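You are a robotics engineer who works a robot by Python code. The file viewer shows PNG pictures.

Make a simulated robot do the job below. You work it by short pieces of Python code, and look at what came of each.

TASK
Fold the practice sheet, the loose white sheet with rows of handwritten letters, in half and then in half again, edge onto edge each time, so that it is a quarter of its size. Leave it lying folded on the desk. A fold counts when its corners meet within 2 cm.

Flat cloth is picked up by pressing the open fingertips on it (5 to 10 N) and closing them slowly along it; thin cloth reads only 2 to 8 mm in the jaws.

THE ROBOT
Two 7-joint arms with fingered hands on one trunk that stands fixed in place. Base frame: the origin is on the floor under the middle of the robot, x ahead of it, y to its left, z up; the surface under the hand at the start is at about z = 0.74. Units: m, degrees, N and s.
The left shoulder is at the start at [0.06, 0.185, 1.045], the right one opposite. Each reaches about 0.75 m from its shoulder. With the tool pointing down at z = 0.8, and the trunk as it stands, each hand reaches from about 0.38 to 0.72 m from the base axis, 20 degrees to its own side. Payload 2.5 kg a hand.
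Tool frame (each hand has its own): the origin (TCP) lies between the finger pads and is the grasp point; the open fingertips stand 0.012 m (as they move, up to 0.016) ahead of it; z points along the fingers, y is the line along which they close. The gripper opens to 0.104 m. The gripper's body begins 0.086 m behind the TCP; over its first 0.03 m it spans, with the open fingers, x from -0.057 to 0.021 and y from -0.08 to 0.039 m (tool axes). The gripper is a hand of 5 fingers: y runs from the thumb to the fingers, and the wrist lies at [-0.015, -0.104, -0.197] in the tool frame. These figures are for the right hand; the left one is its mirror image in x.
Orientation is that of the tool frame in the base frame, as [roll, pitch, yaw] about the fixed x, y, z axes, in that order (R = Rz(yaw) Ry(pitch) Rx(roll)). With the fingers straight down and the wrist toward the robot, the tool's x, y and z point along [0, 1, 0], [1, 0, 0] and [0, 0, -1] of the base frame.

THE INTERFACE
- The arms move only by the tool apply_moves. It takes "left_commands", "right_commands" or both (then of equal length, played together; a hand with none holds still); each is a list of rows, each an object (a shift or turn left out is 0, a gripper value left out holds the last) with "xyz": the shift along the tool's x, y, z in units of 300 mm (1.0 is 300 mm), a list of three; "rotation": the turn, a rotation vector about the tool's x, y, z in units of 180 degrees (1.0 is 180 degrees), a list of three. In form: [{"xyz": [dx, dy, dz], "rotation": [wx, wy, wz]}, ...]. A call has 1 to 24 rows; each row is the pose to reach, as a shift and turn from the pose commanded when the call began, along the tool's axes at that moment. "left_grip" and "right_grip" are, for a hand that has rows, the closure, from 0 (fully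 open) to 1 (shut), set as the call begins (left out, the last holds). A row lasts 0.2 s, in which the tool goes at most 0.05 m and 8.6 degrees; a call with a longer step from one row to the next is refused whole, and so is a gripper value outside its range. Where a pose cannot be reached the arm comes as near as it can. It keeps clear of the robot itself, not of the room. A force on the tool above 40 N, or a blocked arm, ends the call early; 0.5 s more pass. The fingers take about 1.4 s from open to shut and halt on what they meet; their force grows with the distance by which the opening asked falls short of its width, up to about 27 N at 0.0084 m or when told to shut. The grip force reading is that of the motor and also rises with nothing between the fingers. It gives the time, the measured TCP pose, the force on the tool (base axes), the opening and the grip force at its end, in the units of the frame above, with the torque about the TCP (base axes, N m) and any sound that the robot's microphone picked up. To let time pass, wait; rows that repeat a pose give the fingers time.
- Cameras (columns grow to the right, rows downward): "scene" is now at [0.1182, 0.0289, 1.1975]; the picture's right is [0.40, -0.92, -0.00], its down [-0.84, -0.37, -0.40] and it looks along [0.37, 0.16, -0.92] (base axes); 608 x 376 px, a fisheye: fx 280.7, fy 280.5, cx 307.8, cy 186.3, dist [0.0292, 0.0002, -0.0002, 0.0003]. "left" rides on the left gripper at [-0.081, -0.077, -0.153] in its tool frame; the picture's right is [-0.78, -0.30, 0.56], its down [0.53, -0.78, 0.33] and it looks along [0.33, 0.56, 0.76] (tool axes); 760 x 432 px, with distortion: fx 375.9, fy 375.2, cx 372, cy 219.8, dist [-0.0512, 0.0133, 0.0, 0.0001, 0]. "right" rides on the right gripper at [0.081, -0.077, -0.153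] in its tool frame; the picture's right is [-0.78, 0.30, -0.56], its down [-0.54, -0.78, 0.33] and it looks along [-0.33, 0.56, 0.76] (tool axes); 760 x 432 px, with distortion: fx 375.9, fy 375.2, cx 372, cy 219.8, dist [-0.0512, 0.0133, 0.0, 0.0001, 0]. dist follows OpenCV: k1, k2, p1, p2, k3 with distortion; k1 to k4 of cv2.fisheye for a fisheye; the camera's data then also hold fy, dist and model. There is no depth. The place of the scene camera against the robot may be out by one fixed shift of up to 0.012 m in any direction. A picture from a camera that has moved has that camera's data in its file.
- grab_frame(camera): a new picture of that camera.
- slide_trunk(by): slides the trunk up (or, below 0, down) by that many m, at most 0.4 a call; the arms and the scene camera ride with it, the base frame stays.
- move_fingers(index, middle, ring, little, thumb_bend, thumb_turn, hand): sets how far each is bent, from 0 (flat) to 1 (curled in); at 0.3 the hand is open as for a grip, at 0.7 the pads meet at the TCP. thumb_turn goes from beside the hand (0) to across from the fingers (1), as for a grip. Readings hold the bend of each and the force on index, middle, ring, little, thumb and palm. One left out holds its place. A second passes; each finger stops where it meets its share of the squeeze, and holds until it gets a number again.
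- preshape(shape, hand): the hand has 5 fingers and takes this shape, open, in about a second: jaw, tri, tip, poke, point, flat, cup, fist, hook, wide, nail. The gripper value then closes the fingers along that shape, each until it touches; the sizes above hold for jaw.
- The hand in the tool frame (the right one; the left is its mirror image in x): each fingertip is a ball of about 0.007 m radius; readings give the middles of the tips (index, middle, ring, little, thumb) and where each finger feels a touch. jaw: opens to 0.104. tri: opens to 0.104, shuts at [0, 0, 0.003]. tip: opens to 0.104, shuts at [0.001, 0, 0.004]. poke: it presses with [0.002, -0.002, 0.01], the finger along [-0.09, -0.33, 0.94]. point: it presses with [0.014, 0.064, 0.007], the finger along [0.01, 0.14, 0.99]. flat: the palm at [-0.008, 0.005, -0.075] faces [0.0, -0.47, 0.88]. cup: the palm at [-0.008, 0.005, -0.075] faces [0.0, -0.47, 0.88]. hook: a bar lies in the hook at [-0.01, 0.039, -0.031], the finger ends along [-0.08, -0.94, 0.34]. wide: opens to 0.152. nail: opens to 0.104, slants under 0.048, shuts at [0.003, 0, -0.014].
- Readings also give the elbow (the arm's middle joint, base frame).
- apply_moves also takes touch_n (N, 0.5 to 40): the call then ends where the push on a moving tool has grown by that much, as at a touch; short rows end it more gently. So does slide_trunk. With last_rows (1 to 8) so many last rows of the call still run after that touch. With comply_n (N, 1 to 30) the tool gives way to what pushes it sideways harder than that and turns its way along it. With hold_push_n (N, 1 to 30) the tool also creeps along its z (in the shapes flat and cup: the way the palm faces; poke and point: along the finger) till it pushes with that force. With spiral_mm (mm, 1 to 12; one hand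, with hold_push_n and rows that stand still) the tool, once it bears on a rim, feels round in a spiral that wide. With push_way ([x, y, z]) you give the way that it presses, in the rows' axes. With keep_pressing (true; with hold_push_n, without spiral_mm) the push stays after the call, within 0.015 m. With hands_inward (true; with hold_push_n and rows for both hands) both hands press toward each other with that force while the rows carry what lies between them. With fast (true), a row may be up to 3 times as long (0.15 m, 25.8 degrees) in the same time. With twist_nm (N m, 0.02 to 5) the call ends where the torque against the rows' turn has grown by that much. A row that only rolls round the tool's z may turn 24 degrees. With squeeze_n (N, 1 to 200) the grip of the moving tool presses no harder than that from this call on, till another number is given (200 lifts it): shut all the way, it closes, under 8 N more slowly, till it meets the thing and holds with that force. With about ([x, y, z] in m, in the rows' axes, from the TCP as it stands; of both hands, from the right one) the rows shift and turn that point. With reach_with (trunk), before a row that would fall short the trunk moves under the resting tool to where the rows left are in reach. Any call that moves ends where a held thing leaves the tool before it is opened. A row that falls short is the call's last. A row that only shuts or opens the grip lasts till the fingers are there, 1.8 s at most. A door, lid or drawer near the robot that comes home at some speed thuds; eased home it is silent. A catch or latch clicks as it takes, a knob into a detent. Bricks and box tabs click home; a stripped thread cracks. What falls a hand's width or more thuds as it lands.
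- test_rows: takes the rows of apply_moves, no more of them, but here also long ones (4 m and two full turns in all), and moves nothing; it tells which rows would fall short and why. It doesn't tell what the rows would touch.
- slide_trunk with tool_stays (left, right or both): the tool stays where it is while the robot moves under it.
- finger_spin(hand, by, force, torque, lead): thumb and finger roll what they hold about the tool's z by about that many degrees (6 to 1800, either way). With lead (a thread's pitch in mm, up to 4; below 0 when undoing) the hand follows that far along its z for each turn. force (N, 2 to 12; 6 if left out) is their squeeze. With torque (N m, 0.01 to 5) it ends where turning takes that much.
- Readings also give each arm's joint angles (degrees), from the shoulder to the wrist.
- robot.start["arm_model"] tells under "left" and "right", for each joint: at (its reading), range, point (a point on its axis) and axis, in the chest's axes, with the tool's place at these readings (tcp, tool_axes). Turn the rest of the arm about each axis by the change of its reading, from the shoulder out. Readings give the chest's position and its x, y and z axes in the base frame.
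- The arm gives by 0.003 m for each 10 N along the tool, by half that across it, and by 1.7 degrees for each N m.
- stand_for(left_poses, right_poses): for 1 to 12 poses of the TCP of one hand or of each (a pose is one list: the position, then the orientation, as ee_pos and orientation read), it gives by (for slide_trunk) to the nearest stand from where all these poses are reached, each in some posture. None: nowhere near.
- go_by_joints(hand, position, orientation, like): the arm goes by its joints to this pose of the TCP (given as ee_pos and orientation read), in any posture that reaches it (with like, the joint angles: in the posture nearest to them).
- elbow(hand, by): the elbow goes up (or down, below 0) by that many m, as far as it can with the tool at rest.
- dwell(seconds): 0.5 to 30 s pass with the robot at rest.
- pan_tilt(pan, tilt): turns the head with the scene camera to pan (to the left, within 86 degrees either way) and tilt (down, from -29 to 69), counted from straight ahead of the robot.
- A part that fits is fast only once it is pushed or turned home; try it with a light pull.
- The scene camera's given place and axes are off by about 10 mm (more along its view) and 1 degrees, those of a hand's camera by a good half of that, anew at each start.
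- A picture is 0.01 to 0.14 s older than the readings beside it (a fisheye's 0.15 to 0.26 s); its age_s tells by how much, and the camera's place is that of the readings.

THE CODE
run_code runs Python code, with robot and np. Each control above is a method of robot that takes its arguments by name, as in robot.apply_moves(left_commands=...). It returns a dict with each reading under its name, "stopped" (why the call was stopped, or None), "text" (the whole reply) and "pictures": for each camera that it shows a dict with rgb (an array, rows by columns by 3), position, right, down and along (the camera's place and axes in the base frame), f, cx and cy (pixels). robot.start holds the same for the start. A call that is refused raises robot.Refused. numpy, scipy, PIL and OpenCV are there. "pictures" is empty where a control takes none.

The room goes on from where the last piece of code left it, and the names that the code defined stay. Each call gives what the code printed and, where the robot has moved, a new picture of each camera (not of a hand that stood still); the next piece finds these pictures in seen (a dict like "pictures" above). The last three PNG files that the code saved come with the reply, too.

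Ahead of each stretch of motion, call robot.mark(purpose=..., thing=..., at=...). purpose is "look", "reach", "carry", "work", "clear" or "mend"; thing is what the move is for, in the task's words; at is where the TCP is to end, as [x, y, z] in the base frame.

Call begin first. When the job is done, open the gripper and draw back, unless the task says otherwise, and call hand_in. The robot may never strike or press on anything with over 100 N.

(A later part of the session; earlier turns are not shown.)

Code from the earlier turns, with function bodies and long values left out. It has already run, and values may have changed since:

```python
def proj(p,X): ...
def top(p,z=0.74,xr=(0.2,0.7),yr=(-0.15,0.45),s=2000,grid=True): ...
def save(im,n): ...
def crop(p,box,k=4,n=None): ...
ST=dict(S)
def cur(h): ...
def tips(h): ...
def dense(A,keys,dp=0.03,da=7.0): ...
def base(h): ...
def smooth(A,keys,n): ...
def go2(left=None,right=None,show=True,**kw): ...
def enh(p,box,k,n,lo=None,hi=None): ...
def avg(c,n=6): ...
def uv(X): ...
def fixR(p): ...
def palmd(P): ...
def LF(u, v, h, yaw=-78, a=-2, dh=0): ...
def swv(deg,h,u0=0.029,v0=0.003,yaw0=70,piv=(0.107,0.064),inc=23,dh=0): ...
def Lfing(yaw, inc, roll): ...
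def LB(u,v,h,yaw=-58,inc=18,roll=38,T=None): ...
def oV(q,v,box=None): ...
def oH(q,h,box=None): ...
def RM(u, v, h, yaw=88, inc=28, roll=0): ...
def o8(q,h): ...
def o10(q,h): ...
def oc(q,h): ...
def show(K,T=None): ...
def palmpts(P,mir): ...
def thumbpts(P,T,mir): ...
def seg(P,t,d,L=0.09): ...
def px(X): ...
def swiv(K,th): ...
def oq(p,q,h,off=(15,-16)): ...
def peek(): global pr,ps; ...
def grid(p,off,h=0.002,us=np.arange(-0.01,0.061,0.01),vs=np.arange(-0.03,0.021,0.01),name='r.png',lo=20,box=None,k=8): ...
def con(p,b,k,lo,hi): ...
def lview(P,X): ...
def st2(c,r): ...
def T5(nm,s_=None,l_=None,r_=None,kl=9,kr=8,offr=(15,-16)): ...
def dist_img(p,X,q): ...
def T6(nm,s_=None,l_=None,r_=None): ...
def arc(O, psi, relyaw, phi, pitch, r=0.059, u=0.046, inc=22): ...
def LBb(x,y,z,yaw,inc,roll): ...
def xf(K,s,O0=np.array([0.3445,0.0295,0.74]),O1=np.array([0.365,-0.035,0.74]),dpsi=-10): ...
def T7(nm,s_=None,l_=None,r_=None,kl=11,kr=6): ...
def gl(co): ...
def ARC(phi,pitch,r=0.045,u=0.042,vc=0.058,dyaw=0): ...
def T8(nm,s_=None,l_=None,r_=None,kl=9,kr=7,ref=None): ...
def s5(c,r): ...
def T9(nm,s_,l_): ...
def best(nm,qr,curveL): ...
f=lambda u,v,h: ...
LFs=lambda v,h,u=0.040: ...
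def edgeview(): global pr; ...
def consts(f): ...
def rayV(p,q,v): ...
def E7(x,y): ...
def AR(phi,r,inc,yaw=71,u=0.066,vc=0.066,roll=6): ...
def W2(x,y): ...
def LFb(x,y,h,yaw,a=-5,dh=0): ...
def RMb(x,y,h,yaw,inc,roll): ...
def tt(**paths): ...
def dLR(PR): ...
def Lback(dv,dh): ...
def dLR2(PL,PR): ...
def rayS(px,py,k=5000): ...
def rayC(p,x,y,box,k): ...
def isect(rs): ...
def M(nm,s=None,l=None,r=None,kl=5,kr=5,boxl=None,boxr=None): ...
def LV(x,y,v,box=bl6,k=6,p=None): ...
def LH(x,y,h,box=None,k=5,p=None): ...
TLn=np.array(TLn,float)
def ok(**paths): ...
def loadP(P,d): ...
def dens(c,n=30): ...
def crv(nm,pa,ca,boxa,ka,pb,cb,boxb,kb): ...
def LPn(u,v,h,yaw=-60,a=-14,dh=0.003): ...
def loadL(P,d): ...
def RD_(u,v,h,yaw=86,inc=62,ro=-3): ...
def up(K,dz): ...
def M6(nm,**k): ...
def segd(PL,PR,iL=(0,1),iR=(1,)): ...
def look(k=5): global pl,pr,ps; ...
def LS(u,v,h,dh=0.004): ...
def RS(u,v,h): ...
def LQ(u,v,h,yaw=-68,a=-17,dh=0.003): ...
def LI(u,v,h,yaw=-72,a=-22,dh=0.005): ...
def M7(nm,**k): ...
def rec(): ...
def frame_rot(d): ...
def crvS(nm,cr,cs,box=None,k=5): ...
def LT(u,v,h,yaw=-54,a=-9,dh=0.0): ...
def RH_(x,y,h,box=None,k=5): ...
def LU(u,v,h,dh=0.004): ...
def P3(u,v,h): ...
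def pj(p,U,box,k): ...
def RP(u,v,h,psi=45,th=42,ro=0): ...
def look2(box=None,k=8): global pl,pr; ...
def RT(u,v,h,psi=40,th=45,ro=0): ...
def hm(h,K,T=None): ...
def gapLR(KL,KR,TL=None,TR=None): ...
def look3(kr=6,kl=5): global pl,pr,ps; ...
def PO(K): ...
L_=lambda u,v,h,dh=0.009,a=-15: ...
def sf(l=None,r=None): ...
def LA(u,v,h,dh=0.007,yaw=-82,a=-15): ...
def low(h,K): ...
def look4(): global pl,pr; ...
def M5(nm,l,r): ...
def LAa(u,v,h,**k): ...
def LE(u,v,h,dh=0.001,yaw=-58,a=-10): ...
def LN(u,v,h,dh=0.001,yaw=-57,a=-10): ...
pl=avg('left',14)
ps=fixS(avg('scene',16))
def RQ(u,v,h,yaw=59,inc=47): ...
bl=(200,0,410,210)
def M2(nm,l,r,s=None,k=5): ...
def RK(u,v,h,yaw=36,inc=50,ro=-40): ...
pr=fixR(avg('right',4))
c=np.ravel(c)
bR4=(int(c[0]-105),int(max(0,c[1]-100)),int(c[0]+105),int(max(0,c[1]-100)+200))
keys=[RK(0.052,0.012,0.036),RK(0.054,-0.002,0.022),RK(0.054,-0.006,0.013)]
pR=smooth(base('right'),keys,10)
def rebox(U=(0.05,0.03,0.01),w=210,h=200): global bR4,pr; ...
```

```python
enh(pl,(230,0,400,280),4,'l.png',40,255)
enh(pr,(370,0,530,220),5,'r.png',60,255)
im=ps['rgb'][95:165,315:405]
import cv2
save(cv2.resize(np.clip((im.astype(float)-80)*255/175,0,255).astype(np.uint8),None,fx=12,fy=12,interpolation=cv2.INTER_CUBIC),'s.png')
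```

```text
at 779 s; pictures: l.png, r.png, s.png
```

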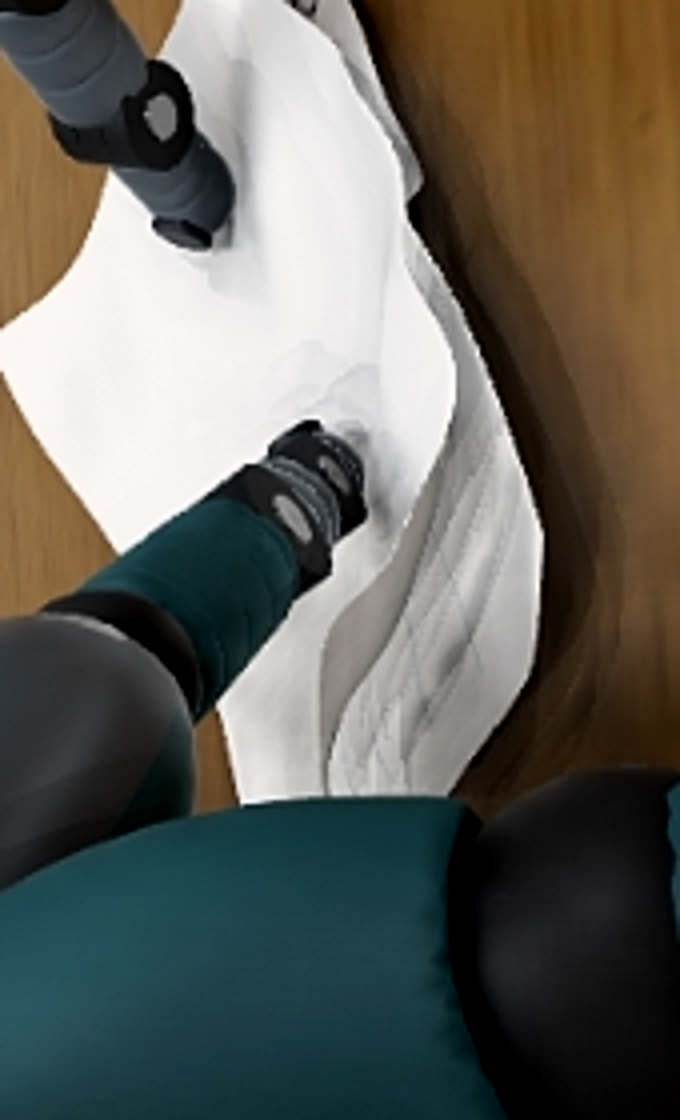

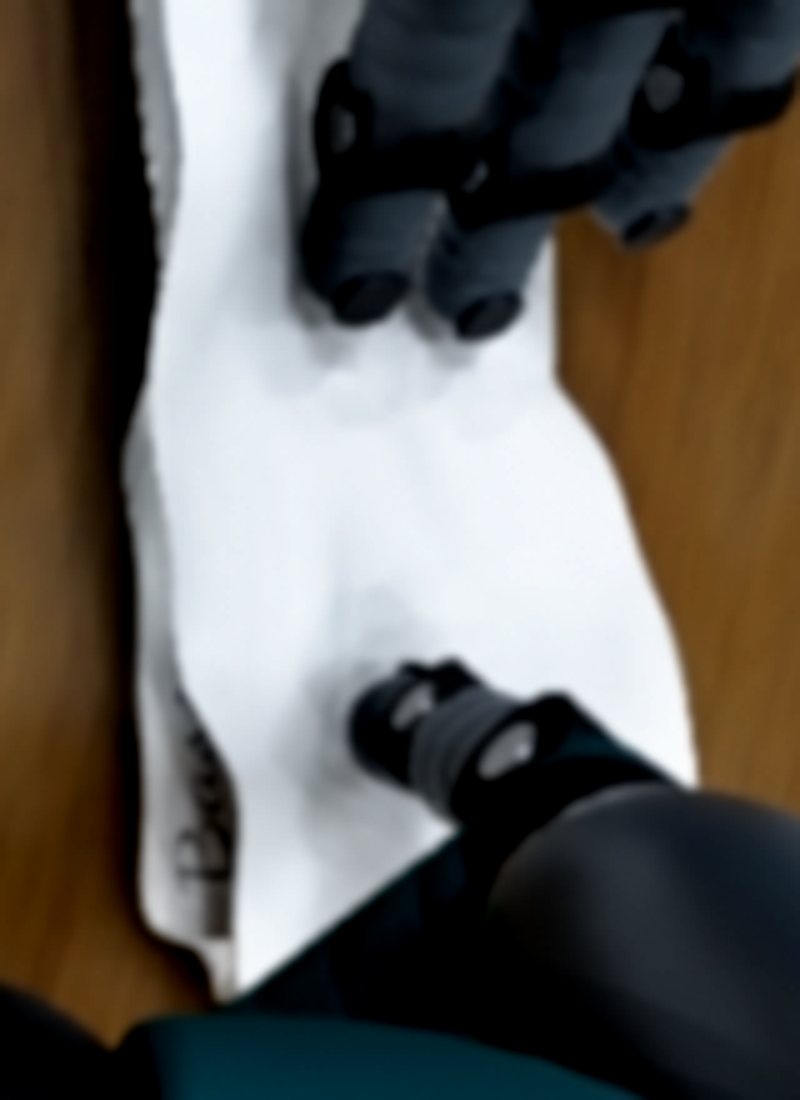

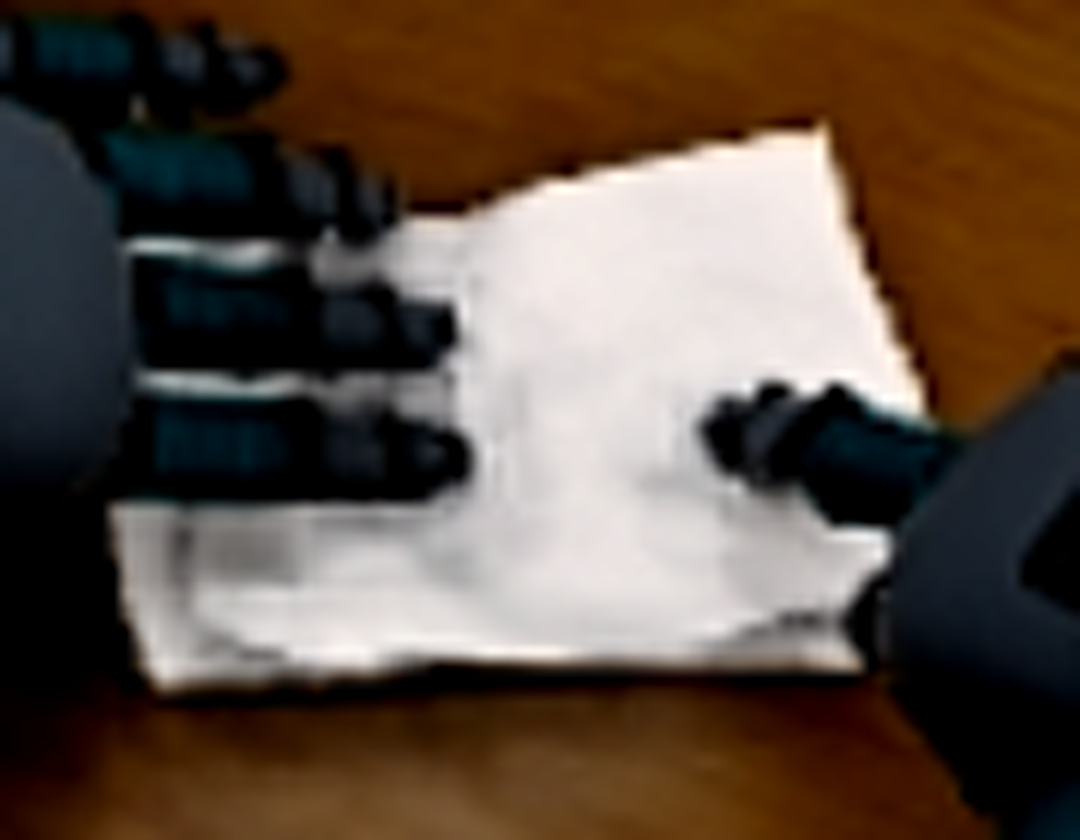

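```python
M('CL',s=(517,45),l=(137,430))
M('O kink',s=(262,283),r=(732,380),boxr=bR4)
# near edge of lower layer: left pic vs right pic
crv('lower near',pr,[(305,0),(315,120),(328,240),(322,380),(300,465),(310,600),(312,750),(318,915)],bR4,5,pl,[(710,990),(760,910),(818,840),(830,670),(790,540),(720,380),(660,270),(680,225),(630,100),(590,0)],bl,5)
crv('upper near',pr,[(340,0),(357,130),(335,260),(325,400),(345,560),(355,680),(410,780)],bR4,5,pl,[(553,990),(553,810),(640,690),(700,580),(720,470),(700,400),(657,320),(645,190),(570,55),(510,0)],bl,5)
crvS('lower near S',[(305,0),(315,120),(328,240),(322,380),(300,465),(310,600),(312,750),(318,915)],[(183,855),(300,800),(400,745),(500,700),(600,650),(700,600)],bR4,5)
crvS('far',[(730,260),(732,380),(790,460),(820,560),(855,660),(872,780)],[(200,315),(262,283),(300,225),(400,140),(517,45)],bR4,5)
for h in (0.005,0.015,0.025):
    o,d=rayS(183,855); X=o+d*(0.74+h-o[2])/d[2]; print('LR',uv(X).round(4))
    o,d=rayS(700,600); X=o+d*(0.74+h-o[2])/d[2]; print('V',uv(X).round(4))
```

```text
CL [0.1057, -0.0258, 0.0277] [0.0002, 0.0002]
O kink [0.1004, 0.0345, 0.0106] [0.0011, 0.0011]
lower near [[0.0372, 0.0799, -0.0087, 0.0], [-0.0061, 0.0579, 0.0266, 0.0], [-0.0103, 0.0473, 0.0305, 0.0], [-0.003, 0.0363, 0.0229, 0.0], [0.0352, 0.0294, -0.0126, 0.0], [0.013, 0.0149, 0.006, 0.0], [0.0175, -0.0023, 0.001, 0.0], [0.3007, -0.1042, -0.241, 0.0001]]
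upper near [[-0.0072, 0.0665, 0.0311, 0.0], [-0.0097, 0.0555, 0.034, 0.0], [0.0063, 0.0478, 0.0179, 0.0], [0.0108, 0.0352, 0.0118, 0.0], [0.0117, 0.019, 0.0123, 0.0], [0.0153, 0.006, 0.0097, 0.0], [0.1399, -0.0288, -0.0785, 0.0001]]
lower near S [[0.0016, 0.0699, 0.02, 0.0001], [0.0015, 0.0595, 0.0205, 0.0001], [0.001, 0.049, 0.0214, 0.0001], [0.0017, 0.0366, 0.019, 0.0], [0.0047, 0.0289, 0.013, 0.0001], [0.0045, 0.0156, 0.0132, 0.0], [0.0053, -0.0002, 0.0114, 0.0001], [0.0074, -0.0173, 0.0081, 0.0017]]
far [[0.0992, 0.0491, 0.0116, 0.0017], [0.1024, 0.0356, 0.0089, 0.0001], [0.1015, 0.0243, 0.0179, 0.0001], [0.1017, 0.0111, 0.0221, 0.0001], [0.1004, -0.0022, 0.0279, 0.0001], [0.1026, -0.0189, 0.0297, 0.0]]
LR [[0.0111 0.0987 0.005 ]]
V [[ 0.0088 -0.0166  0.005 ]]
LR [[0.0053 0.0999 0.015 ]]
V [[ 0.003  -0.0129  0.015 ]]
LR [[-0.0005  0.101   0.025 ]]
V [[-0.0027 -0.0092  0.025 ]]
at 779 s; pictures: none, as the robot has not moved
```

```python
g=dict(globals())
fn=[k for k,v in g.items() if callable(v) and getattr(v,'__module__',None) in (None,'__main__',g.get('__name__'))]
print(fn)
for k,v in g.items():
    if isinstance(v,np.ndarray) and v.size<=12 and v.dtype.kind=='f' and len(k)>1: print(k,np.round(v,4).tolist(),end=' | ')
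print()
print([ (k) for k,v in g.items() if isinstance(v,dict) and 'rgb' in v])
import os; print(sorted(os.listdir('.'))[:200])
```

```text
['Kd', 'Rc', 'ray', 'onz', 'proj', 'tri', 'top', 'save', 'crop', 'Rof', 'eul', 'Rz', 'Ry', 'Rx', 'ori', 'pose', 'fk', 'ik', 'cur', 'rows', 'interp', 'chain', 'prep', 'fkj', 'ik2', 'evalpath', 'foldpath', 'M', 'sols', 'upd', 'tips', 'jpath', 'overlay', 'dense', 'base', 'mk', 'test', 'go', 'xform', 'down', 'smooth', 'carry', 'pic', 'oriL', 'about', 'f', 'lq', 'c2p', 'plane', 'hit', 'uv', 'rt', 'sh', 'lt', 'dab', 'cmd_est', 'press', 'ri', 'fixL', 'go2', 'cp', 'lf', 'tl', 'tl2', 'enh', 'avg', 'setfr', 't2w', 'curve3', 'cr', 'lfl', 'arc', 'fixS', 'arcr', 'onplane_u', 'p6', 'lm', 'pol', 'L_', 'rq', 'seg_d', 'RQ', 'lw', 'rw', 'sp', 'setfr2', 'fixR', 'balld', 'LM', 'sx', 'LW', 'T3', 'RM', '_go', 'RI', 'fixL0', 'LI', 'segs', 'mind', 'LC', 'thumbd', 'load', 'look', 'T4', 'ov', 'cmd_fit', 'unload', 'load2', 'cs_', 'P3', 'LT', 'RT', 'RP', 'loadW', 'RW', 'LB', 'LA', 'onpl3', 'LD', 'slopes', 'RD', 'cl_', 'onv', 'RE', 'LE', 'T5', 'Rfing', 'RU', 'FK', 'IK', 'unwrap', 'tt', 'low', 'clear', 'px', 'palmd', 'RV', 'lin', 'linT', 'LF', 'LTn', 'track', 'RX', 'pix', 'onV', 'onH', 'RY', 'swv', 'Lfing', 'oV', 'oH', 'o8', 'o10', 'oc', 'show', 'palmpts', 'thumbpts', 'seg', 'gapLR', 'swiv', 'oq', 'peek', 'grid', 'con', 'lview', 'st2', 'dist_img', 'T6', 'LBb', 'xf', 'look3', 'ARC', 'T7', 'walk', 'gl', 'f_', 'T8', 's5', 'T9', 'best', 'LFs', 'edgeview', 'consts', 'rayV', 'E7', 'AR', 'W2', 'LFb', 'RMb', 'RK', 'dLR', 'Lback', 'dLR2', 'rayS', 'rayC', 'isect', 'LV', 'RD_', 'LH', 'LPn', 'ok', 'loadP', 'dens', 'crv', 'loadL', 'RS', 'up', 'LN', 'LS', 'M6', 'segd', 'LQ', 'M7', 'rec', 'frame_rot', 'crvS', 'RH_', 'LU', 'pj', 'M2', 'look2', 'hm', 'PO', 'sf', 'LAa', 'look4',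 'M5', 'rebox']
R0 [[0.0, 1.0, 0.0], [1.0, 0.0, 0.0], [0.0, 0.0, -1.0]] | C0 [[1.0, 0.0, 0.0034], [0.0, 1.0, 0.0007], [-0.0034, -0.0007, 1.0]] | CH0 [0.0025, 0.0, 1.0446] | tipF [-0.0116, 0.1039, -0.0167] | el [0.0351, -0.174, 0.7815] | q1 [49.3341, 23.7242, -60.0657, 58.2911, -82.4449, 61.5462, 104.158] | q0 [13.8, 25.3, -43.3, 83.6, -103.8, 41.2, 117.7] | COR [[0.519, 0.036, 0.743], [0.4985, 0.18, 0.743], [0.293, 0.149, 0.743], [0.314, 0.005, 0.743]] | PIN [0.0, -0.0035, 0.0044] | FR [0.4526, -0.0251, 0.74] | cR [[-0.78, 0.3, -0.56], [-0.54, -0.78, 0.33], [-0.33, 0.56, 0.76]] | tg [0.3674, 0.0427] | pc [0.4571, 0.0606, 0.764] | TL [0.3462, 0.0279, 0.7462] | dU [0.8878, 0.4602] | dV [-0.4602, 0.8878] | mR [[-0.7747, 0.5374, 0.3331], [-0.3008, -0.7766, 0.5535], [0.5562, 0.3286, 0.7632]] | mp [-0.0806, -0.0762, -0.1539] | camL [-0.081, -0.077, -0.153] | CL [0.3465, 0.1421] | rr [0.009, 0.0106, 0.0121, 0.0137, 0.0153, 0.0169, 0.0184, 0.02] | X0 [0.3542, 0.0067, 0.743] | X2 [0.4129, 0.0521, 0.7466] | X3 [0.3247, -0.0032, 0.739] | X4 [0.3272, 0.0176, 0.7439] | l0 [0.0752, 0.035, 0.0058] | l1 [0.0732, 0.019, 0.0064] | m0 [0.3995, 0.0752, 0.742] | LRx [0.4243, 0.0154, 0.7468] | CRx [0.3214, 0.0203, 0.7462] | i0 [0.4095, 0.0283, 0.746] | CLx [0.3236, 0.0252, 0.755] | LLx [0.4268, 0.0319, 0.7618] | ULx [0.4043, 0.0118, 0.76] | LPx [0.3188, 0.0905, 0.7628] | b0 [0.015, 0.0121, -0.0082] | FSx [0.3194, 0.0902, 0.7442] | nV [-0.1132, 0.9936, 0.0] | B_ [0.4184, 0.0929, 0.7611] | C_ [0.3497, 0.0113, 0.7455] | LLp [0.4324, 0.0386, 0.7875] | CRp [0.3445, 0.0072, 0.7456] | CLp [0.3338, 0.0152, 0.7701] | org [0.3497, 0.0113] | LRp [0.0022, 0.0794, 0.0055] | URp [0.4375, 0.0234, 0.7448] | ULp [0.4223, 0.0165, 0.7682] | dF [0.0, 0.7828, 0.6222] | Xf [0.375, 0.064, 0.777] | F1 [0.4463, 0.0827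, 0.7557] | CRt [0.4415, 0.0169, 0.7658] | CLb [0.4379, 0.0233, 0.739] | F0 [0.3511, 0.0814, 0.7512] | LLb [0.3405, 0.0251, 0.7416] | BALL [0.34, 0.213, 0.762] | LRt [0.3497, 0.0161, 0.777] | URt [0.3562, 0.0105, 0.7683] | ULb [0.3581, 0.0151, 0.7486] | Xa [0.3936, -0.0107, 0.7608] | Xb [0.3567, -0.0249, 0.77] | camT [0.081, -0.077, -0.153] | UC [0.3734, 0.0089, 0.746] | wrL [0.015, -0.104, -0.197] | dR [0.0, 0.7828, 0.6222] | dL [-0.0, 0.7828, 0.6222] | PIV [0.4284, 0.1177, 0.74] | rl [-0.78, -0.3, 0.56] | dl [0.53, -0.78, 0.33] | al [0.33, 0.56, 0.76] | Xc [0.2943, 0.1507, 0.741] | LL [0.3469, 0.0292, 0.7409] | LR [0.3487, 0.0288, 0.7856] | UR [0.3541, 0.0299, 0.7778] | Ri [0.3701, 0.0442, 0.7448] | oL [3.0559, -1.979] | oR [-3.9295, -3.9859] | av [0.9986, -0.0523, 0.0] | bv [0.0523, 0.9986, 0.0] | zv [0.0, 0.0, 1.0] | M0 [0.0505, 0.0024, 0.0046] | Rarc [[-0.9903, 0.0078, 0.1385], [0.0319, 0.9845, 0.1727], [-0.135, 0.1754, -0.9752]] | qr [554.5, 627.7216] | dfin [0.0, 0.88, 0.47] | ql [537.4309, 400.5853] | npalm [0.0, -0.47, 0.88] | LRc [0.0016, 0.063, 0.0032] | LLc [0.0016, 0.0452, 0.0459] | URc [0.0058, 0.063, 0.0053] | CLc [0.1004, 0.0626, 0.0205] | LRw [0.4117, 0.1359] | CLw [0.5104, 0.1079] | ULw [0.4337, 0.1403] | URw [0.4182, 0.1367] | e1 [0.9677, -0.2521] | e2 [0.2521, 0.9677] | O2 [0.3931, 0.0725] | LR_ [-0.0012, 0.0686, 0.0071] | LL_ [0.0049, 0.0643, 0.0261] | UR_ [0.0082, 0.0694, 0.0134] | UL_ [0.0236, 0.082, 0.0239] | CL_ [0.1028, 0.0675, 0.0322] | O_ [0.1075, 0.006, 0.0064] | pin [0.4844, 0.0696] | df [0.4195, -0.6675, -0.6113] | wr [0.2649, -0.0657, 0.8353] | off [0.0, 0.002, 0.0] | 
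['sc', 'sc1', 'r1', 'sc2', 'r2', 'l3', 'sc3', 'l4', 'r4', 'sc4', 'l5', 'r5', 'sc5', 'l6', 'r6', 'sc6', 'pl', 'l7', 'r7', 'sc7', 'l8', 'r8', 'sc8', 'l9', 'r9', 'sc9', 'c5', 'c3', 'ps', 'pr', 'pS', 's_', 'l_', 'pr_', 'pl_', 'pb', 'prA', 'p0', 'pr0', 'ps1', 'pp', 'pl2', 'ps2', 'pr2', 's0']
['.link', '.mark', '.new', '.shown', 'a.png', 'c1.png', 'c2.png', 'c3.png', 'hp.png', 'l.png', 'l2.png', 'l3.png', 'now.json', 'pics', 'printed.txt', 'r.png', 'r2.png', 's.png', 's0.png', 's0_left.png', 's0_right.png', 's0_scene.png', 's2.png', 't.png', 't1.png', 't2.png', 't_l.png', 't_sc.png']
at 779 s; pictures: none, as the robot has not moved
```

```python
keys=[RK(0.064,0.006,0.0095),RK(0.078,0.016,0.0075),RK(0.086,0.019,0.0065)]
pR=smooth(base('right'),keys,8)
ok(right=pR)
print(min(gapLR(base('left'),b)[0] for b in pR), min(low('right',k) for k in pR))
robot.mark(purpose='work',thing='practice sheet',at=list(map(float,pR[-1][0])))
r=go2(right=pR)
rebox((0.05,0.03,0.01),230,220)
look3(kr=5)
```

```text
0.0118 0.02
stopped: None t 781.5 chest [0.0028, 0.0014, 1.0538]
right [0.4286, -0.0259, 0.7576] [-161.4, 24.2, 158.7] F [-0.9, -1.2, 0.8] w 0.0987 g 0.0 ff [0.0, 0.0, 0.0, 0.0, 0.1, 0.0] q [38.1, 14.1, -51.1, 110.6, -158.4, 97.5, 165.6]
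(300, 30, 530, 250)
R [[0.0864, 0.0189, 0.008]] L [[0.0565, 0.0492, 0.0071], [0.0816, 0.0475, 0.0073]]
at 781 s; pictures: scene, right, r.png, s.png, l.png
```

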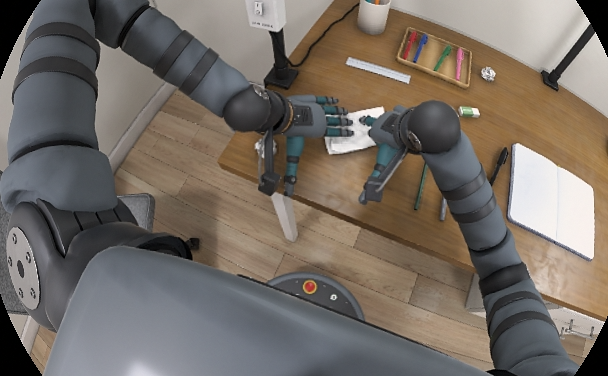

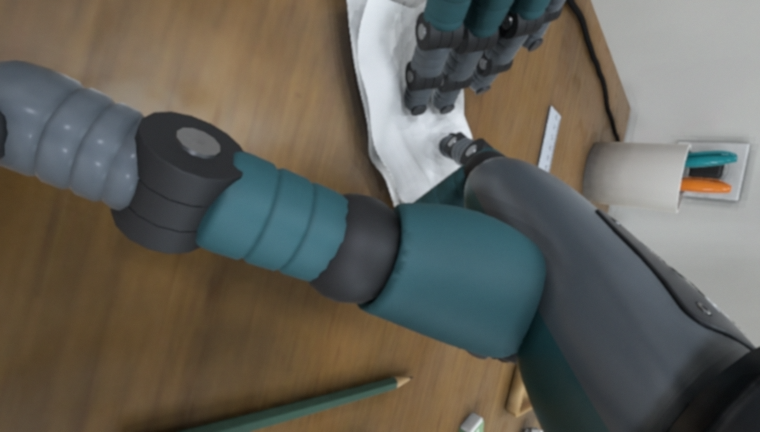

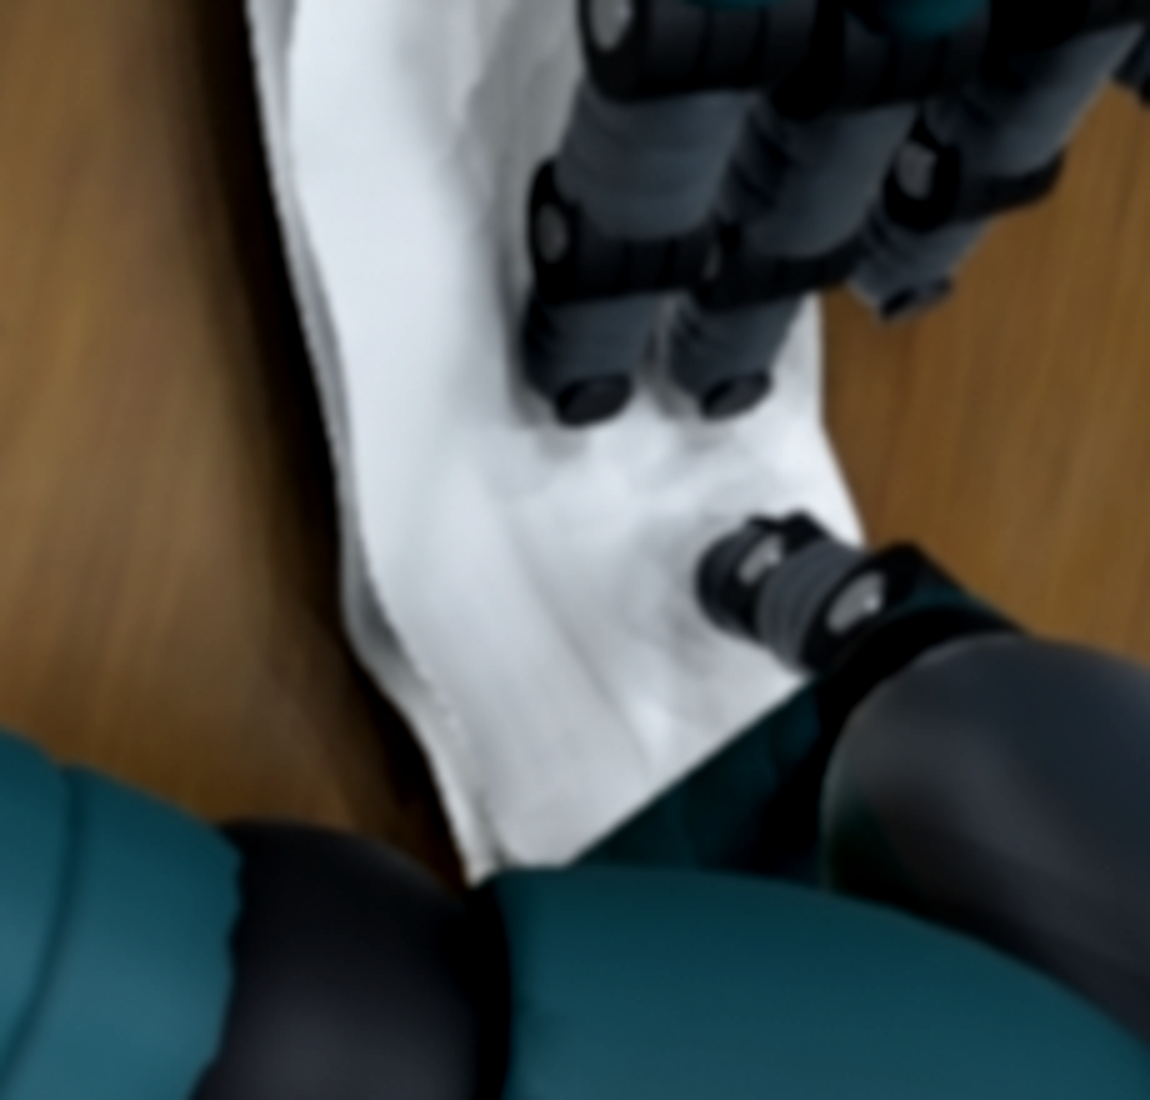

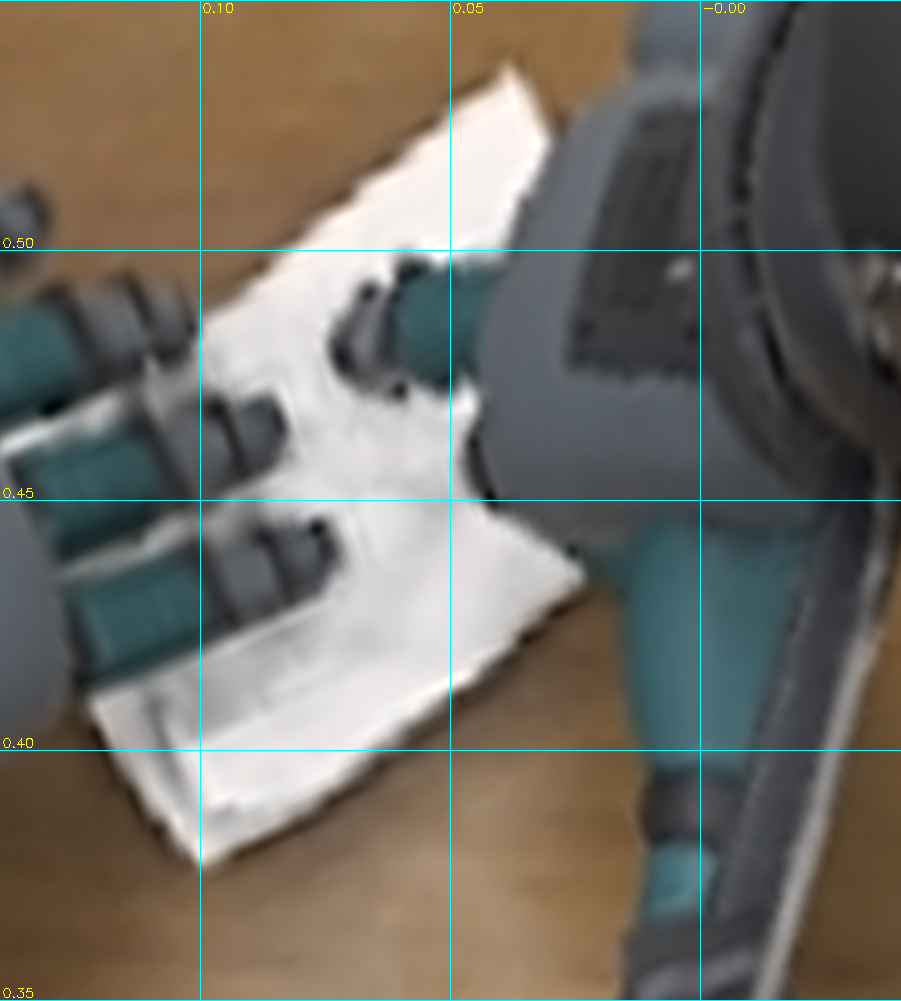

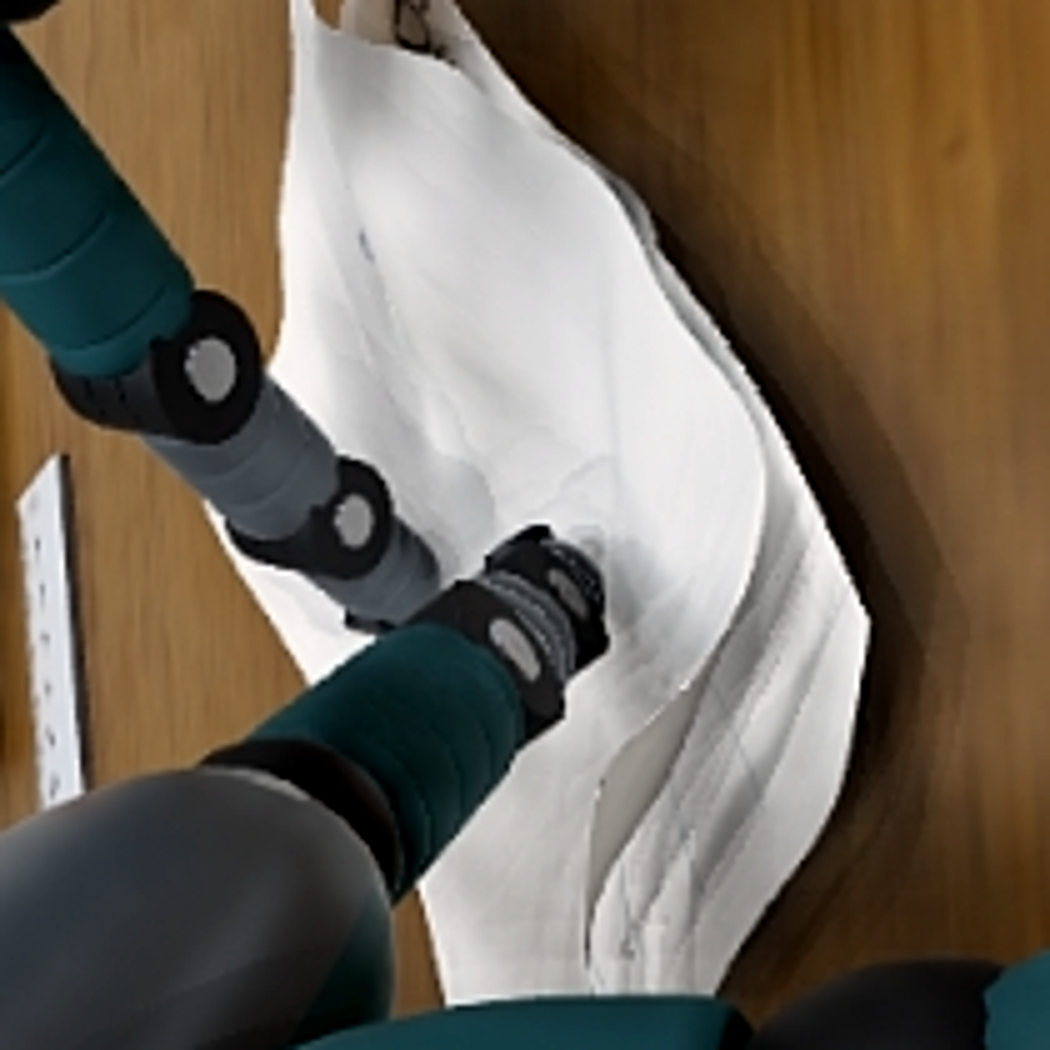

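```python
LRm=M('LR',s=(205,866),l=(868,620))
M('UR',s=(197,806),l=(763,480))
M('outer kink',l=(655,240),r=(345,625),boxr=bR4)
M('outer kink',l=(655,240),r=(345,625),s=(470,680),boxr=bR4)
crvS('lower near S',[(250,0),(272,180),(310,330),(335,480),(342,610),(362,660),(420,740),(470,880)],[(205,866),(300,800),(400,728),(470,680),(530,622),(585,575),(650,520)],bR4,5)
crvS('far',[(818,300),(822,420),(845,480),(862,540)],[(150,355),(200,322),(262,280),(330,205),(400,150),(510,65)],bR4,5)
for h in (0.015,0.02,0.025,0.03):
    o,d=rayS(510,65); X=o+d*(0.74+h-o[2])/d[2]; print('CL',uv(X).round(4))
enh(pr,(320,0,480,220),6,'r.png',100,255)
```

```text
LR [0.0025, 0.0972, 0.0147] [0.0008, 0.0008]
UR [-0.0014, 0.0939, 0.0303] [0.0044, 0.0044]
outer kink [0.0214, 0.0264, 0.0023] [0.0, 0.0]
outer kink [0.0185, 0.0291, 0.0039] [0.0027, 0.0011, 0.0024]
lower near S [[0.0026, 0.0815, 0.0166, 0.0], [0.0062, 0.0679, 0.0134, 0.0], [0.0069, 0.0552, 0.0156, 0.0001], [0.0089, 0.042, 0.015, 0.0], [0.0145, 0.0291, 0.0089, 0.0001], [0.0154, 0.0242, 0.0101, 0.0], [0.0124, 0.0174, 0.0197, 0.0001], [0.0134, 0.0039, 0.0237, 0.0]]
far [[0.0974, 0.054, 0.013, 0.0001], [0.0999, 0.0396, 0.0118, 0.0], [0.0983, 0.0323, 0.0158, 0.0001], [0.1004, 0.0248, 0.0168, 0.0001]]
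CL [[ 0.1131 -0.0281  0.015 ]]
CL [[ 0.109  -0.0261  0.02  ]]
CL [[ 0.1049 -0.0241  0.025 ]]
CL [[ 0.1009 -0.0221  0.03  ]]
at 781 s; pictures: r.png
```

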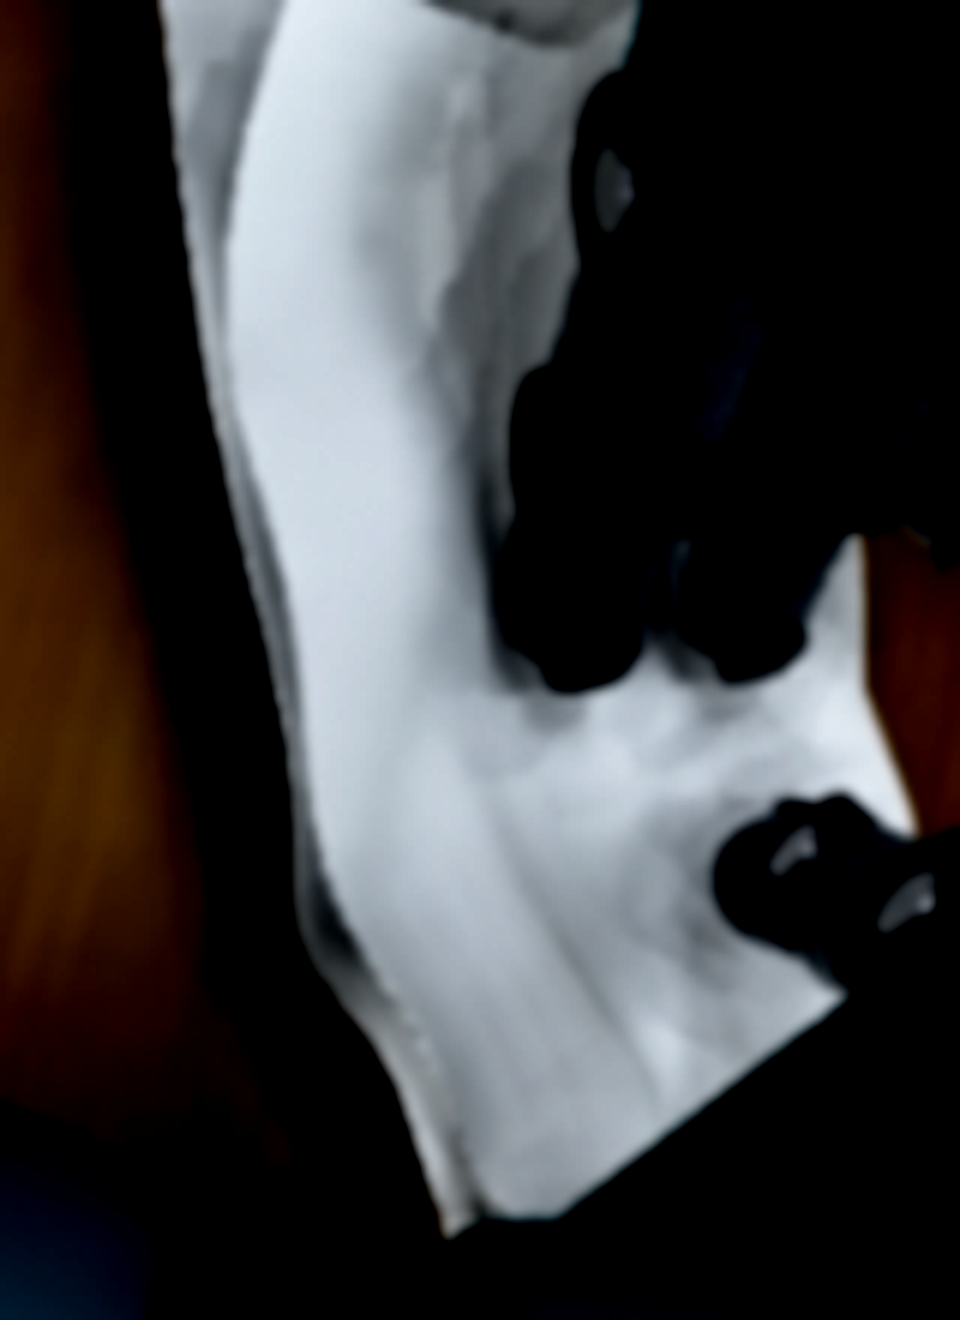

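```python
def ovl(p,box,k,n,pts,lo=30,hi=255):
    im=np.clip((crop(p,box,k).astype(float)-lo)/(hi-lo)*255,0,255).astype(np.uint8).copy()
    for X,c,rad in pts:
        q=proj(p,np.array([X]))[0]; d=np.linalg.norm(np.array(p['position'])-X); rr_=max(3,int(p['f']*rad/d*k))
        cv2.circle(im,(int((q[0]-box[0]+0.5)*k),int((q[1]-box[1]+0.5)*k)),rr_,c,2)
    save(im,n)
pts=[(t,(255,0,0),0.007) for t in tips('left')[:4]]+[(tips('right')[1],(0,255,0),0.007)]
pts+=[(P3(0.0145,0.029,0.009),(0,0,255),0.001),(P3(0.005,0.029,0.016),(255,0,255),0.001),(P3(0.1,0.04,0.012),(0,0,255),0.001),(P3(0.0025,0.097,0.015),(0,0,255),0.001)]
ovl(pr,(320,0,540,220),5,'r.png',pts); ovl(pl,bl,5,'l.png',pts); ovl(ps,(315,95,405,165),12,'s.png',pts)
for p in (pr,pl,ps): print(uv(p['position']).round(3))
```

```text
[[-0.117  0.053  0.138]]
[[-0.087  0.189  0.112]]
[[-0.255  0.153  0.467]]
at 781 s; pictures: r.png, l.png, s.png
```

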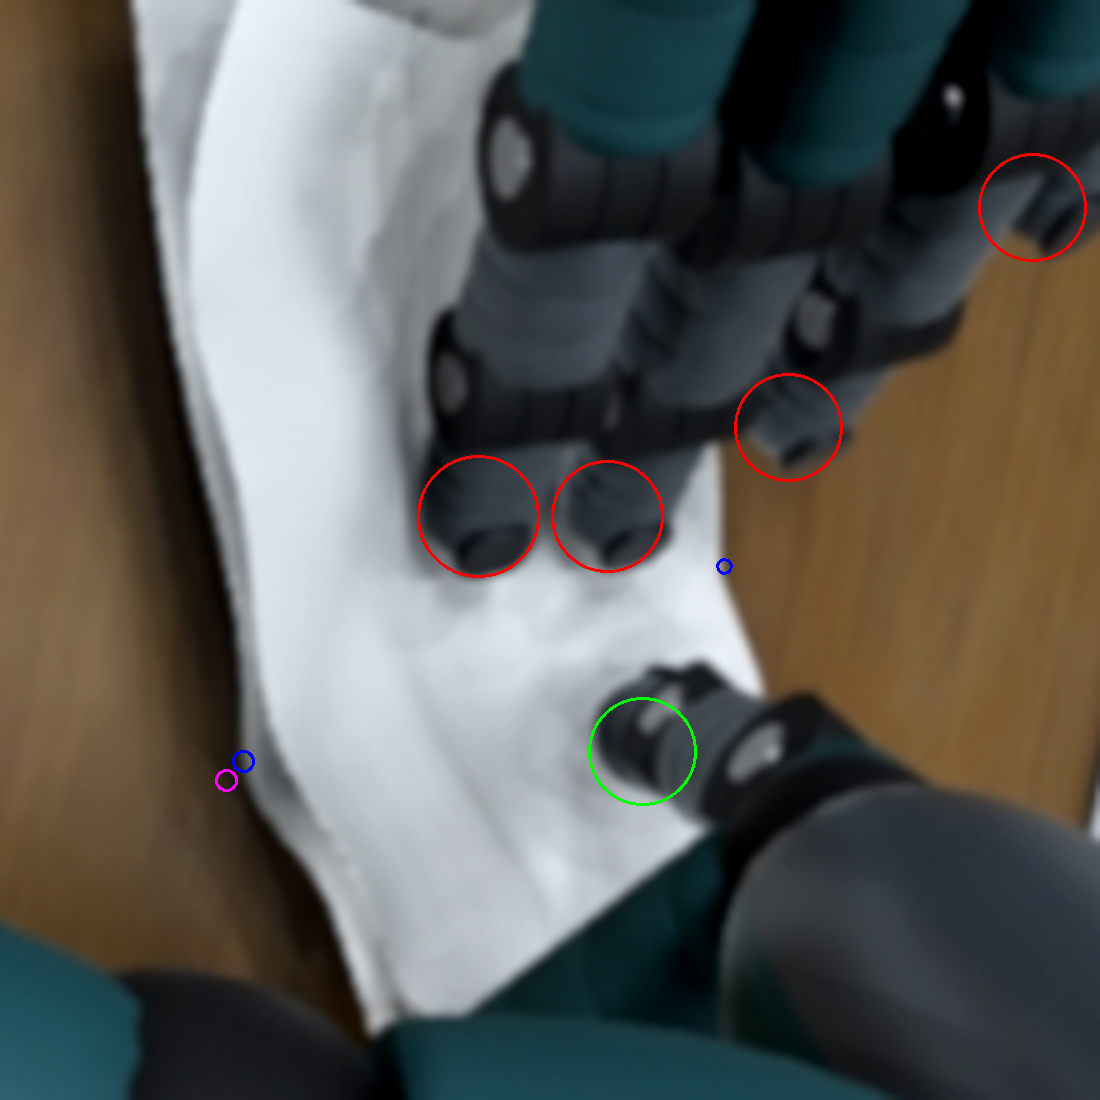

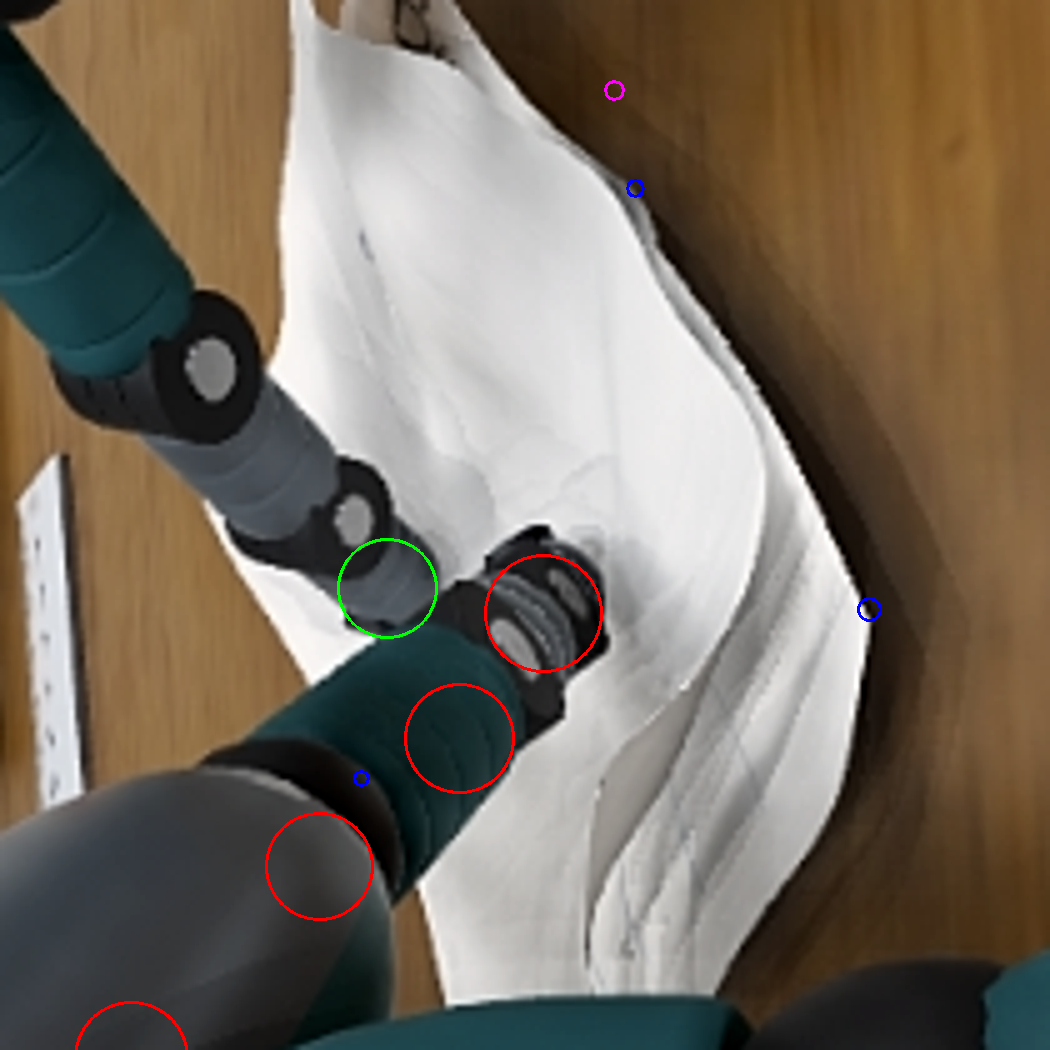

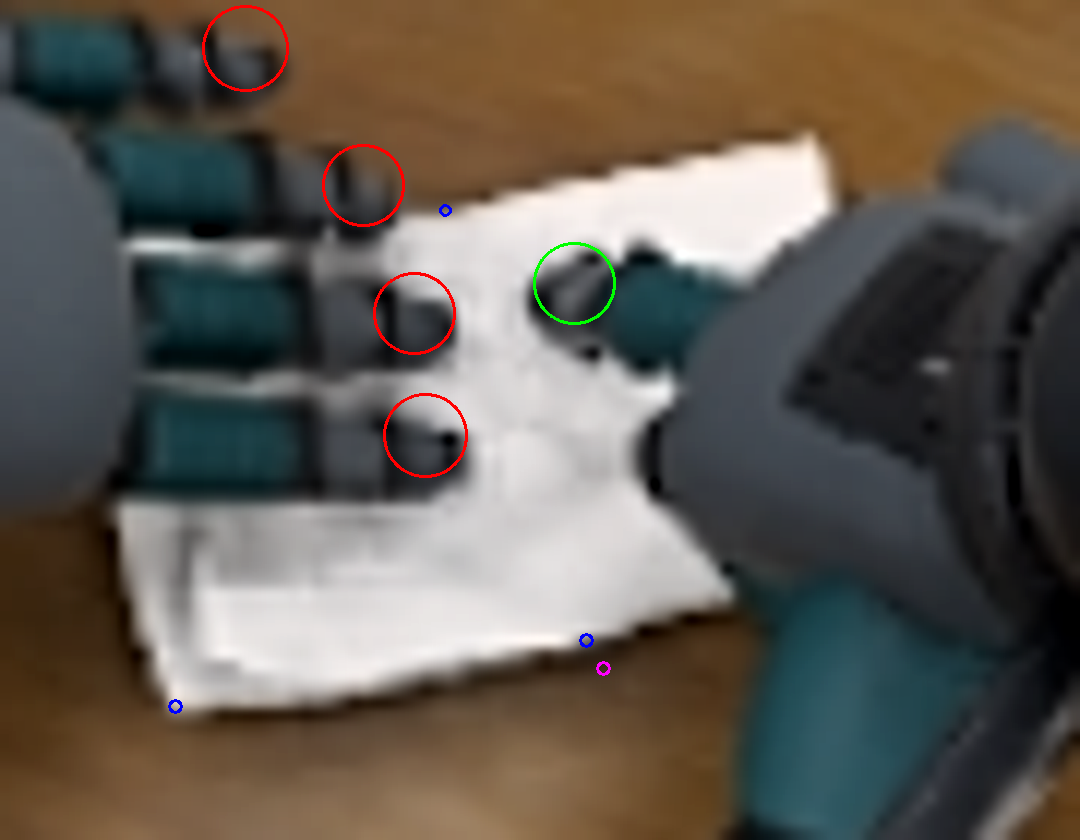

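```python
print(np.round(uv(tips('left')),4)); print({k:v for k,v in ST.items() if 'left' in k and ('bend' in k or 'finger' in k)})
print(np.round(TLn,4))
for (u,v) in [(0.035,0.042),(0.028,0.041)]:
  for yaw in (-62,-57,-52):
    for a in (-10,-2,5):
        P=LF(u,v,0.0055,yaw,a,0.001)
        pth=dense(base('left'),[up(base('left'),0.01),up(P,0.01),P],dp=0.04,da=8)
        print(u,yaw,a,np.round(uv(np.array([P[0]+P[1]@t for t in TLn[:3]]))*1000).astype(int).tolist(),palmd(P),low('left',P),tt(left=pth)[:50])
```

```text
[[ 0.0565  0.0492  0.0071]
 [ 0.0816  0.0475  0.0073]
 [ 0.0981  0.0557  0.022 ]
 [ 0.1084  0.0765  0.0464]
 [-0.0762  0.1732  0.037 ]]
{'left_bend': [0.0, 0.0, 0.0, 0.0, 0.01, 0.05], 'left_finger forces': [0.0, 0.1, 0.0, 0.1, 0.0, 0.0], 'left_fingertips': [[-0.0107, 0.1002, -0.029], [0.0117, 0.106, -0.0193], [0.0336, 0.0985, -0.0239], [0.0552, 0.0763, -0.0371], [-0.1062, -0.0473, -0.0838]]}
[[-0.0118  0.0976 -0.0267]
 [ 0.0114  0.1049 -0.0179]
 [ 0.0336  0.0985 -0.0239]
 [ 0.0552  0.0763 -0.0371]
 [-0.1072 -0.0462 -0.0857]]
0.035 -62 -10 [[35, 42, 5], [60, 37, 6], [77, 42, 22]] [0.068 0.056] 0.038 every row is in reach
0.035 -62 -2 [[35, 42, 5], [60, 35, 6], [78, 42, 21]] [0.047 0.037] 0.025 every row is in reach
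0.035 -62 5 [[35, 42, 5], [60, 34, 6], [78, 41, 20]] [0.027 0.022] 0.007 every row is in reach
0.035 -57 -10 [[35, 42, 5], [61, 39, 6], [77, 46, 22]] [0.074 0.063] 0.042 every row is in reach
0.035 -57 -2 [[35, 42, 5], [60, 37, 6], [78, 45, 21]] [0.052 0.045] 0.029 every row is in reach
0.035 -57 5 [[35, 42, 5], [60, 36, 6], [78, 45, 20]] [0.032 0.029] 0.012 every row is in reach
0.035 -52 -10 [[35, 42, 5], [61, 41, 6], [77, 49, 22]] [0.077 0.071] 0.042 every row is in reach
0.035 -52 -2 [[35, 42, 5], [61, 40, 6], [77, 49, 21]] [0.057 0.053] 0.029 every row is in reach
0.035 -52 5 [[35, 42, 5], [61, 39, 6], [78, 49, 20]] [0.037 0.038] 0.016 every row is in reach
0.028 -62 -10 [[28, 41, 5], [53, 36, 6], [70, 41, 22]] [0.072 0.06 ] 0.042 every row is in reach
0.028 -62 -2 [[28, 41, 5], [53, 34, 6], [71, 41, 21]] [0.051 0.041] 0.025 every row is in reach
0.028 -62 5 [[28, 41, 5], [53, 33, 6], [71, 40, 20]] [0.03  0.026] 0.012 every row is in reach
0.028 -57 -10 [[28, 41, 5], [54, 38, 6], [70, 45, 22]] [0.076 0.067] 0.042 every row is in reach
0.028 -57 -2 [[28, 41, 5], [53, 36, 6], [71, 44, 21]] [0.055 0.049] 0.029 every row is in reach
0.028 -57 5 [[28, 41, 5], [53, 35, 6], [71, 44, 20]] [0.035 0.034] 0.016 every row is in reach
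0.028 -52 -10 [[28, 41, 5], [54, 40, 6], [70, 48, 22]] [0.08  0.076] 0.042 every row is in reach
0.028 -52 -2 [[28, 41, 5], [54, 39, 6], [70, 48, 21]] [0.059 0.058] 0.034 every row is in reach
0.028 -52 5 [[28, 41, 5], [54, 38, 6], [71, 48, 20]] [0.04  0.043] 0.02 left hand would fall short: row 4 (row 4: joint 1,
at 781 s; pictures: scene
```

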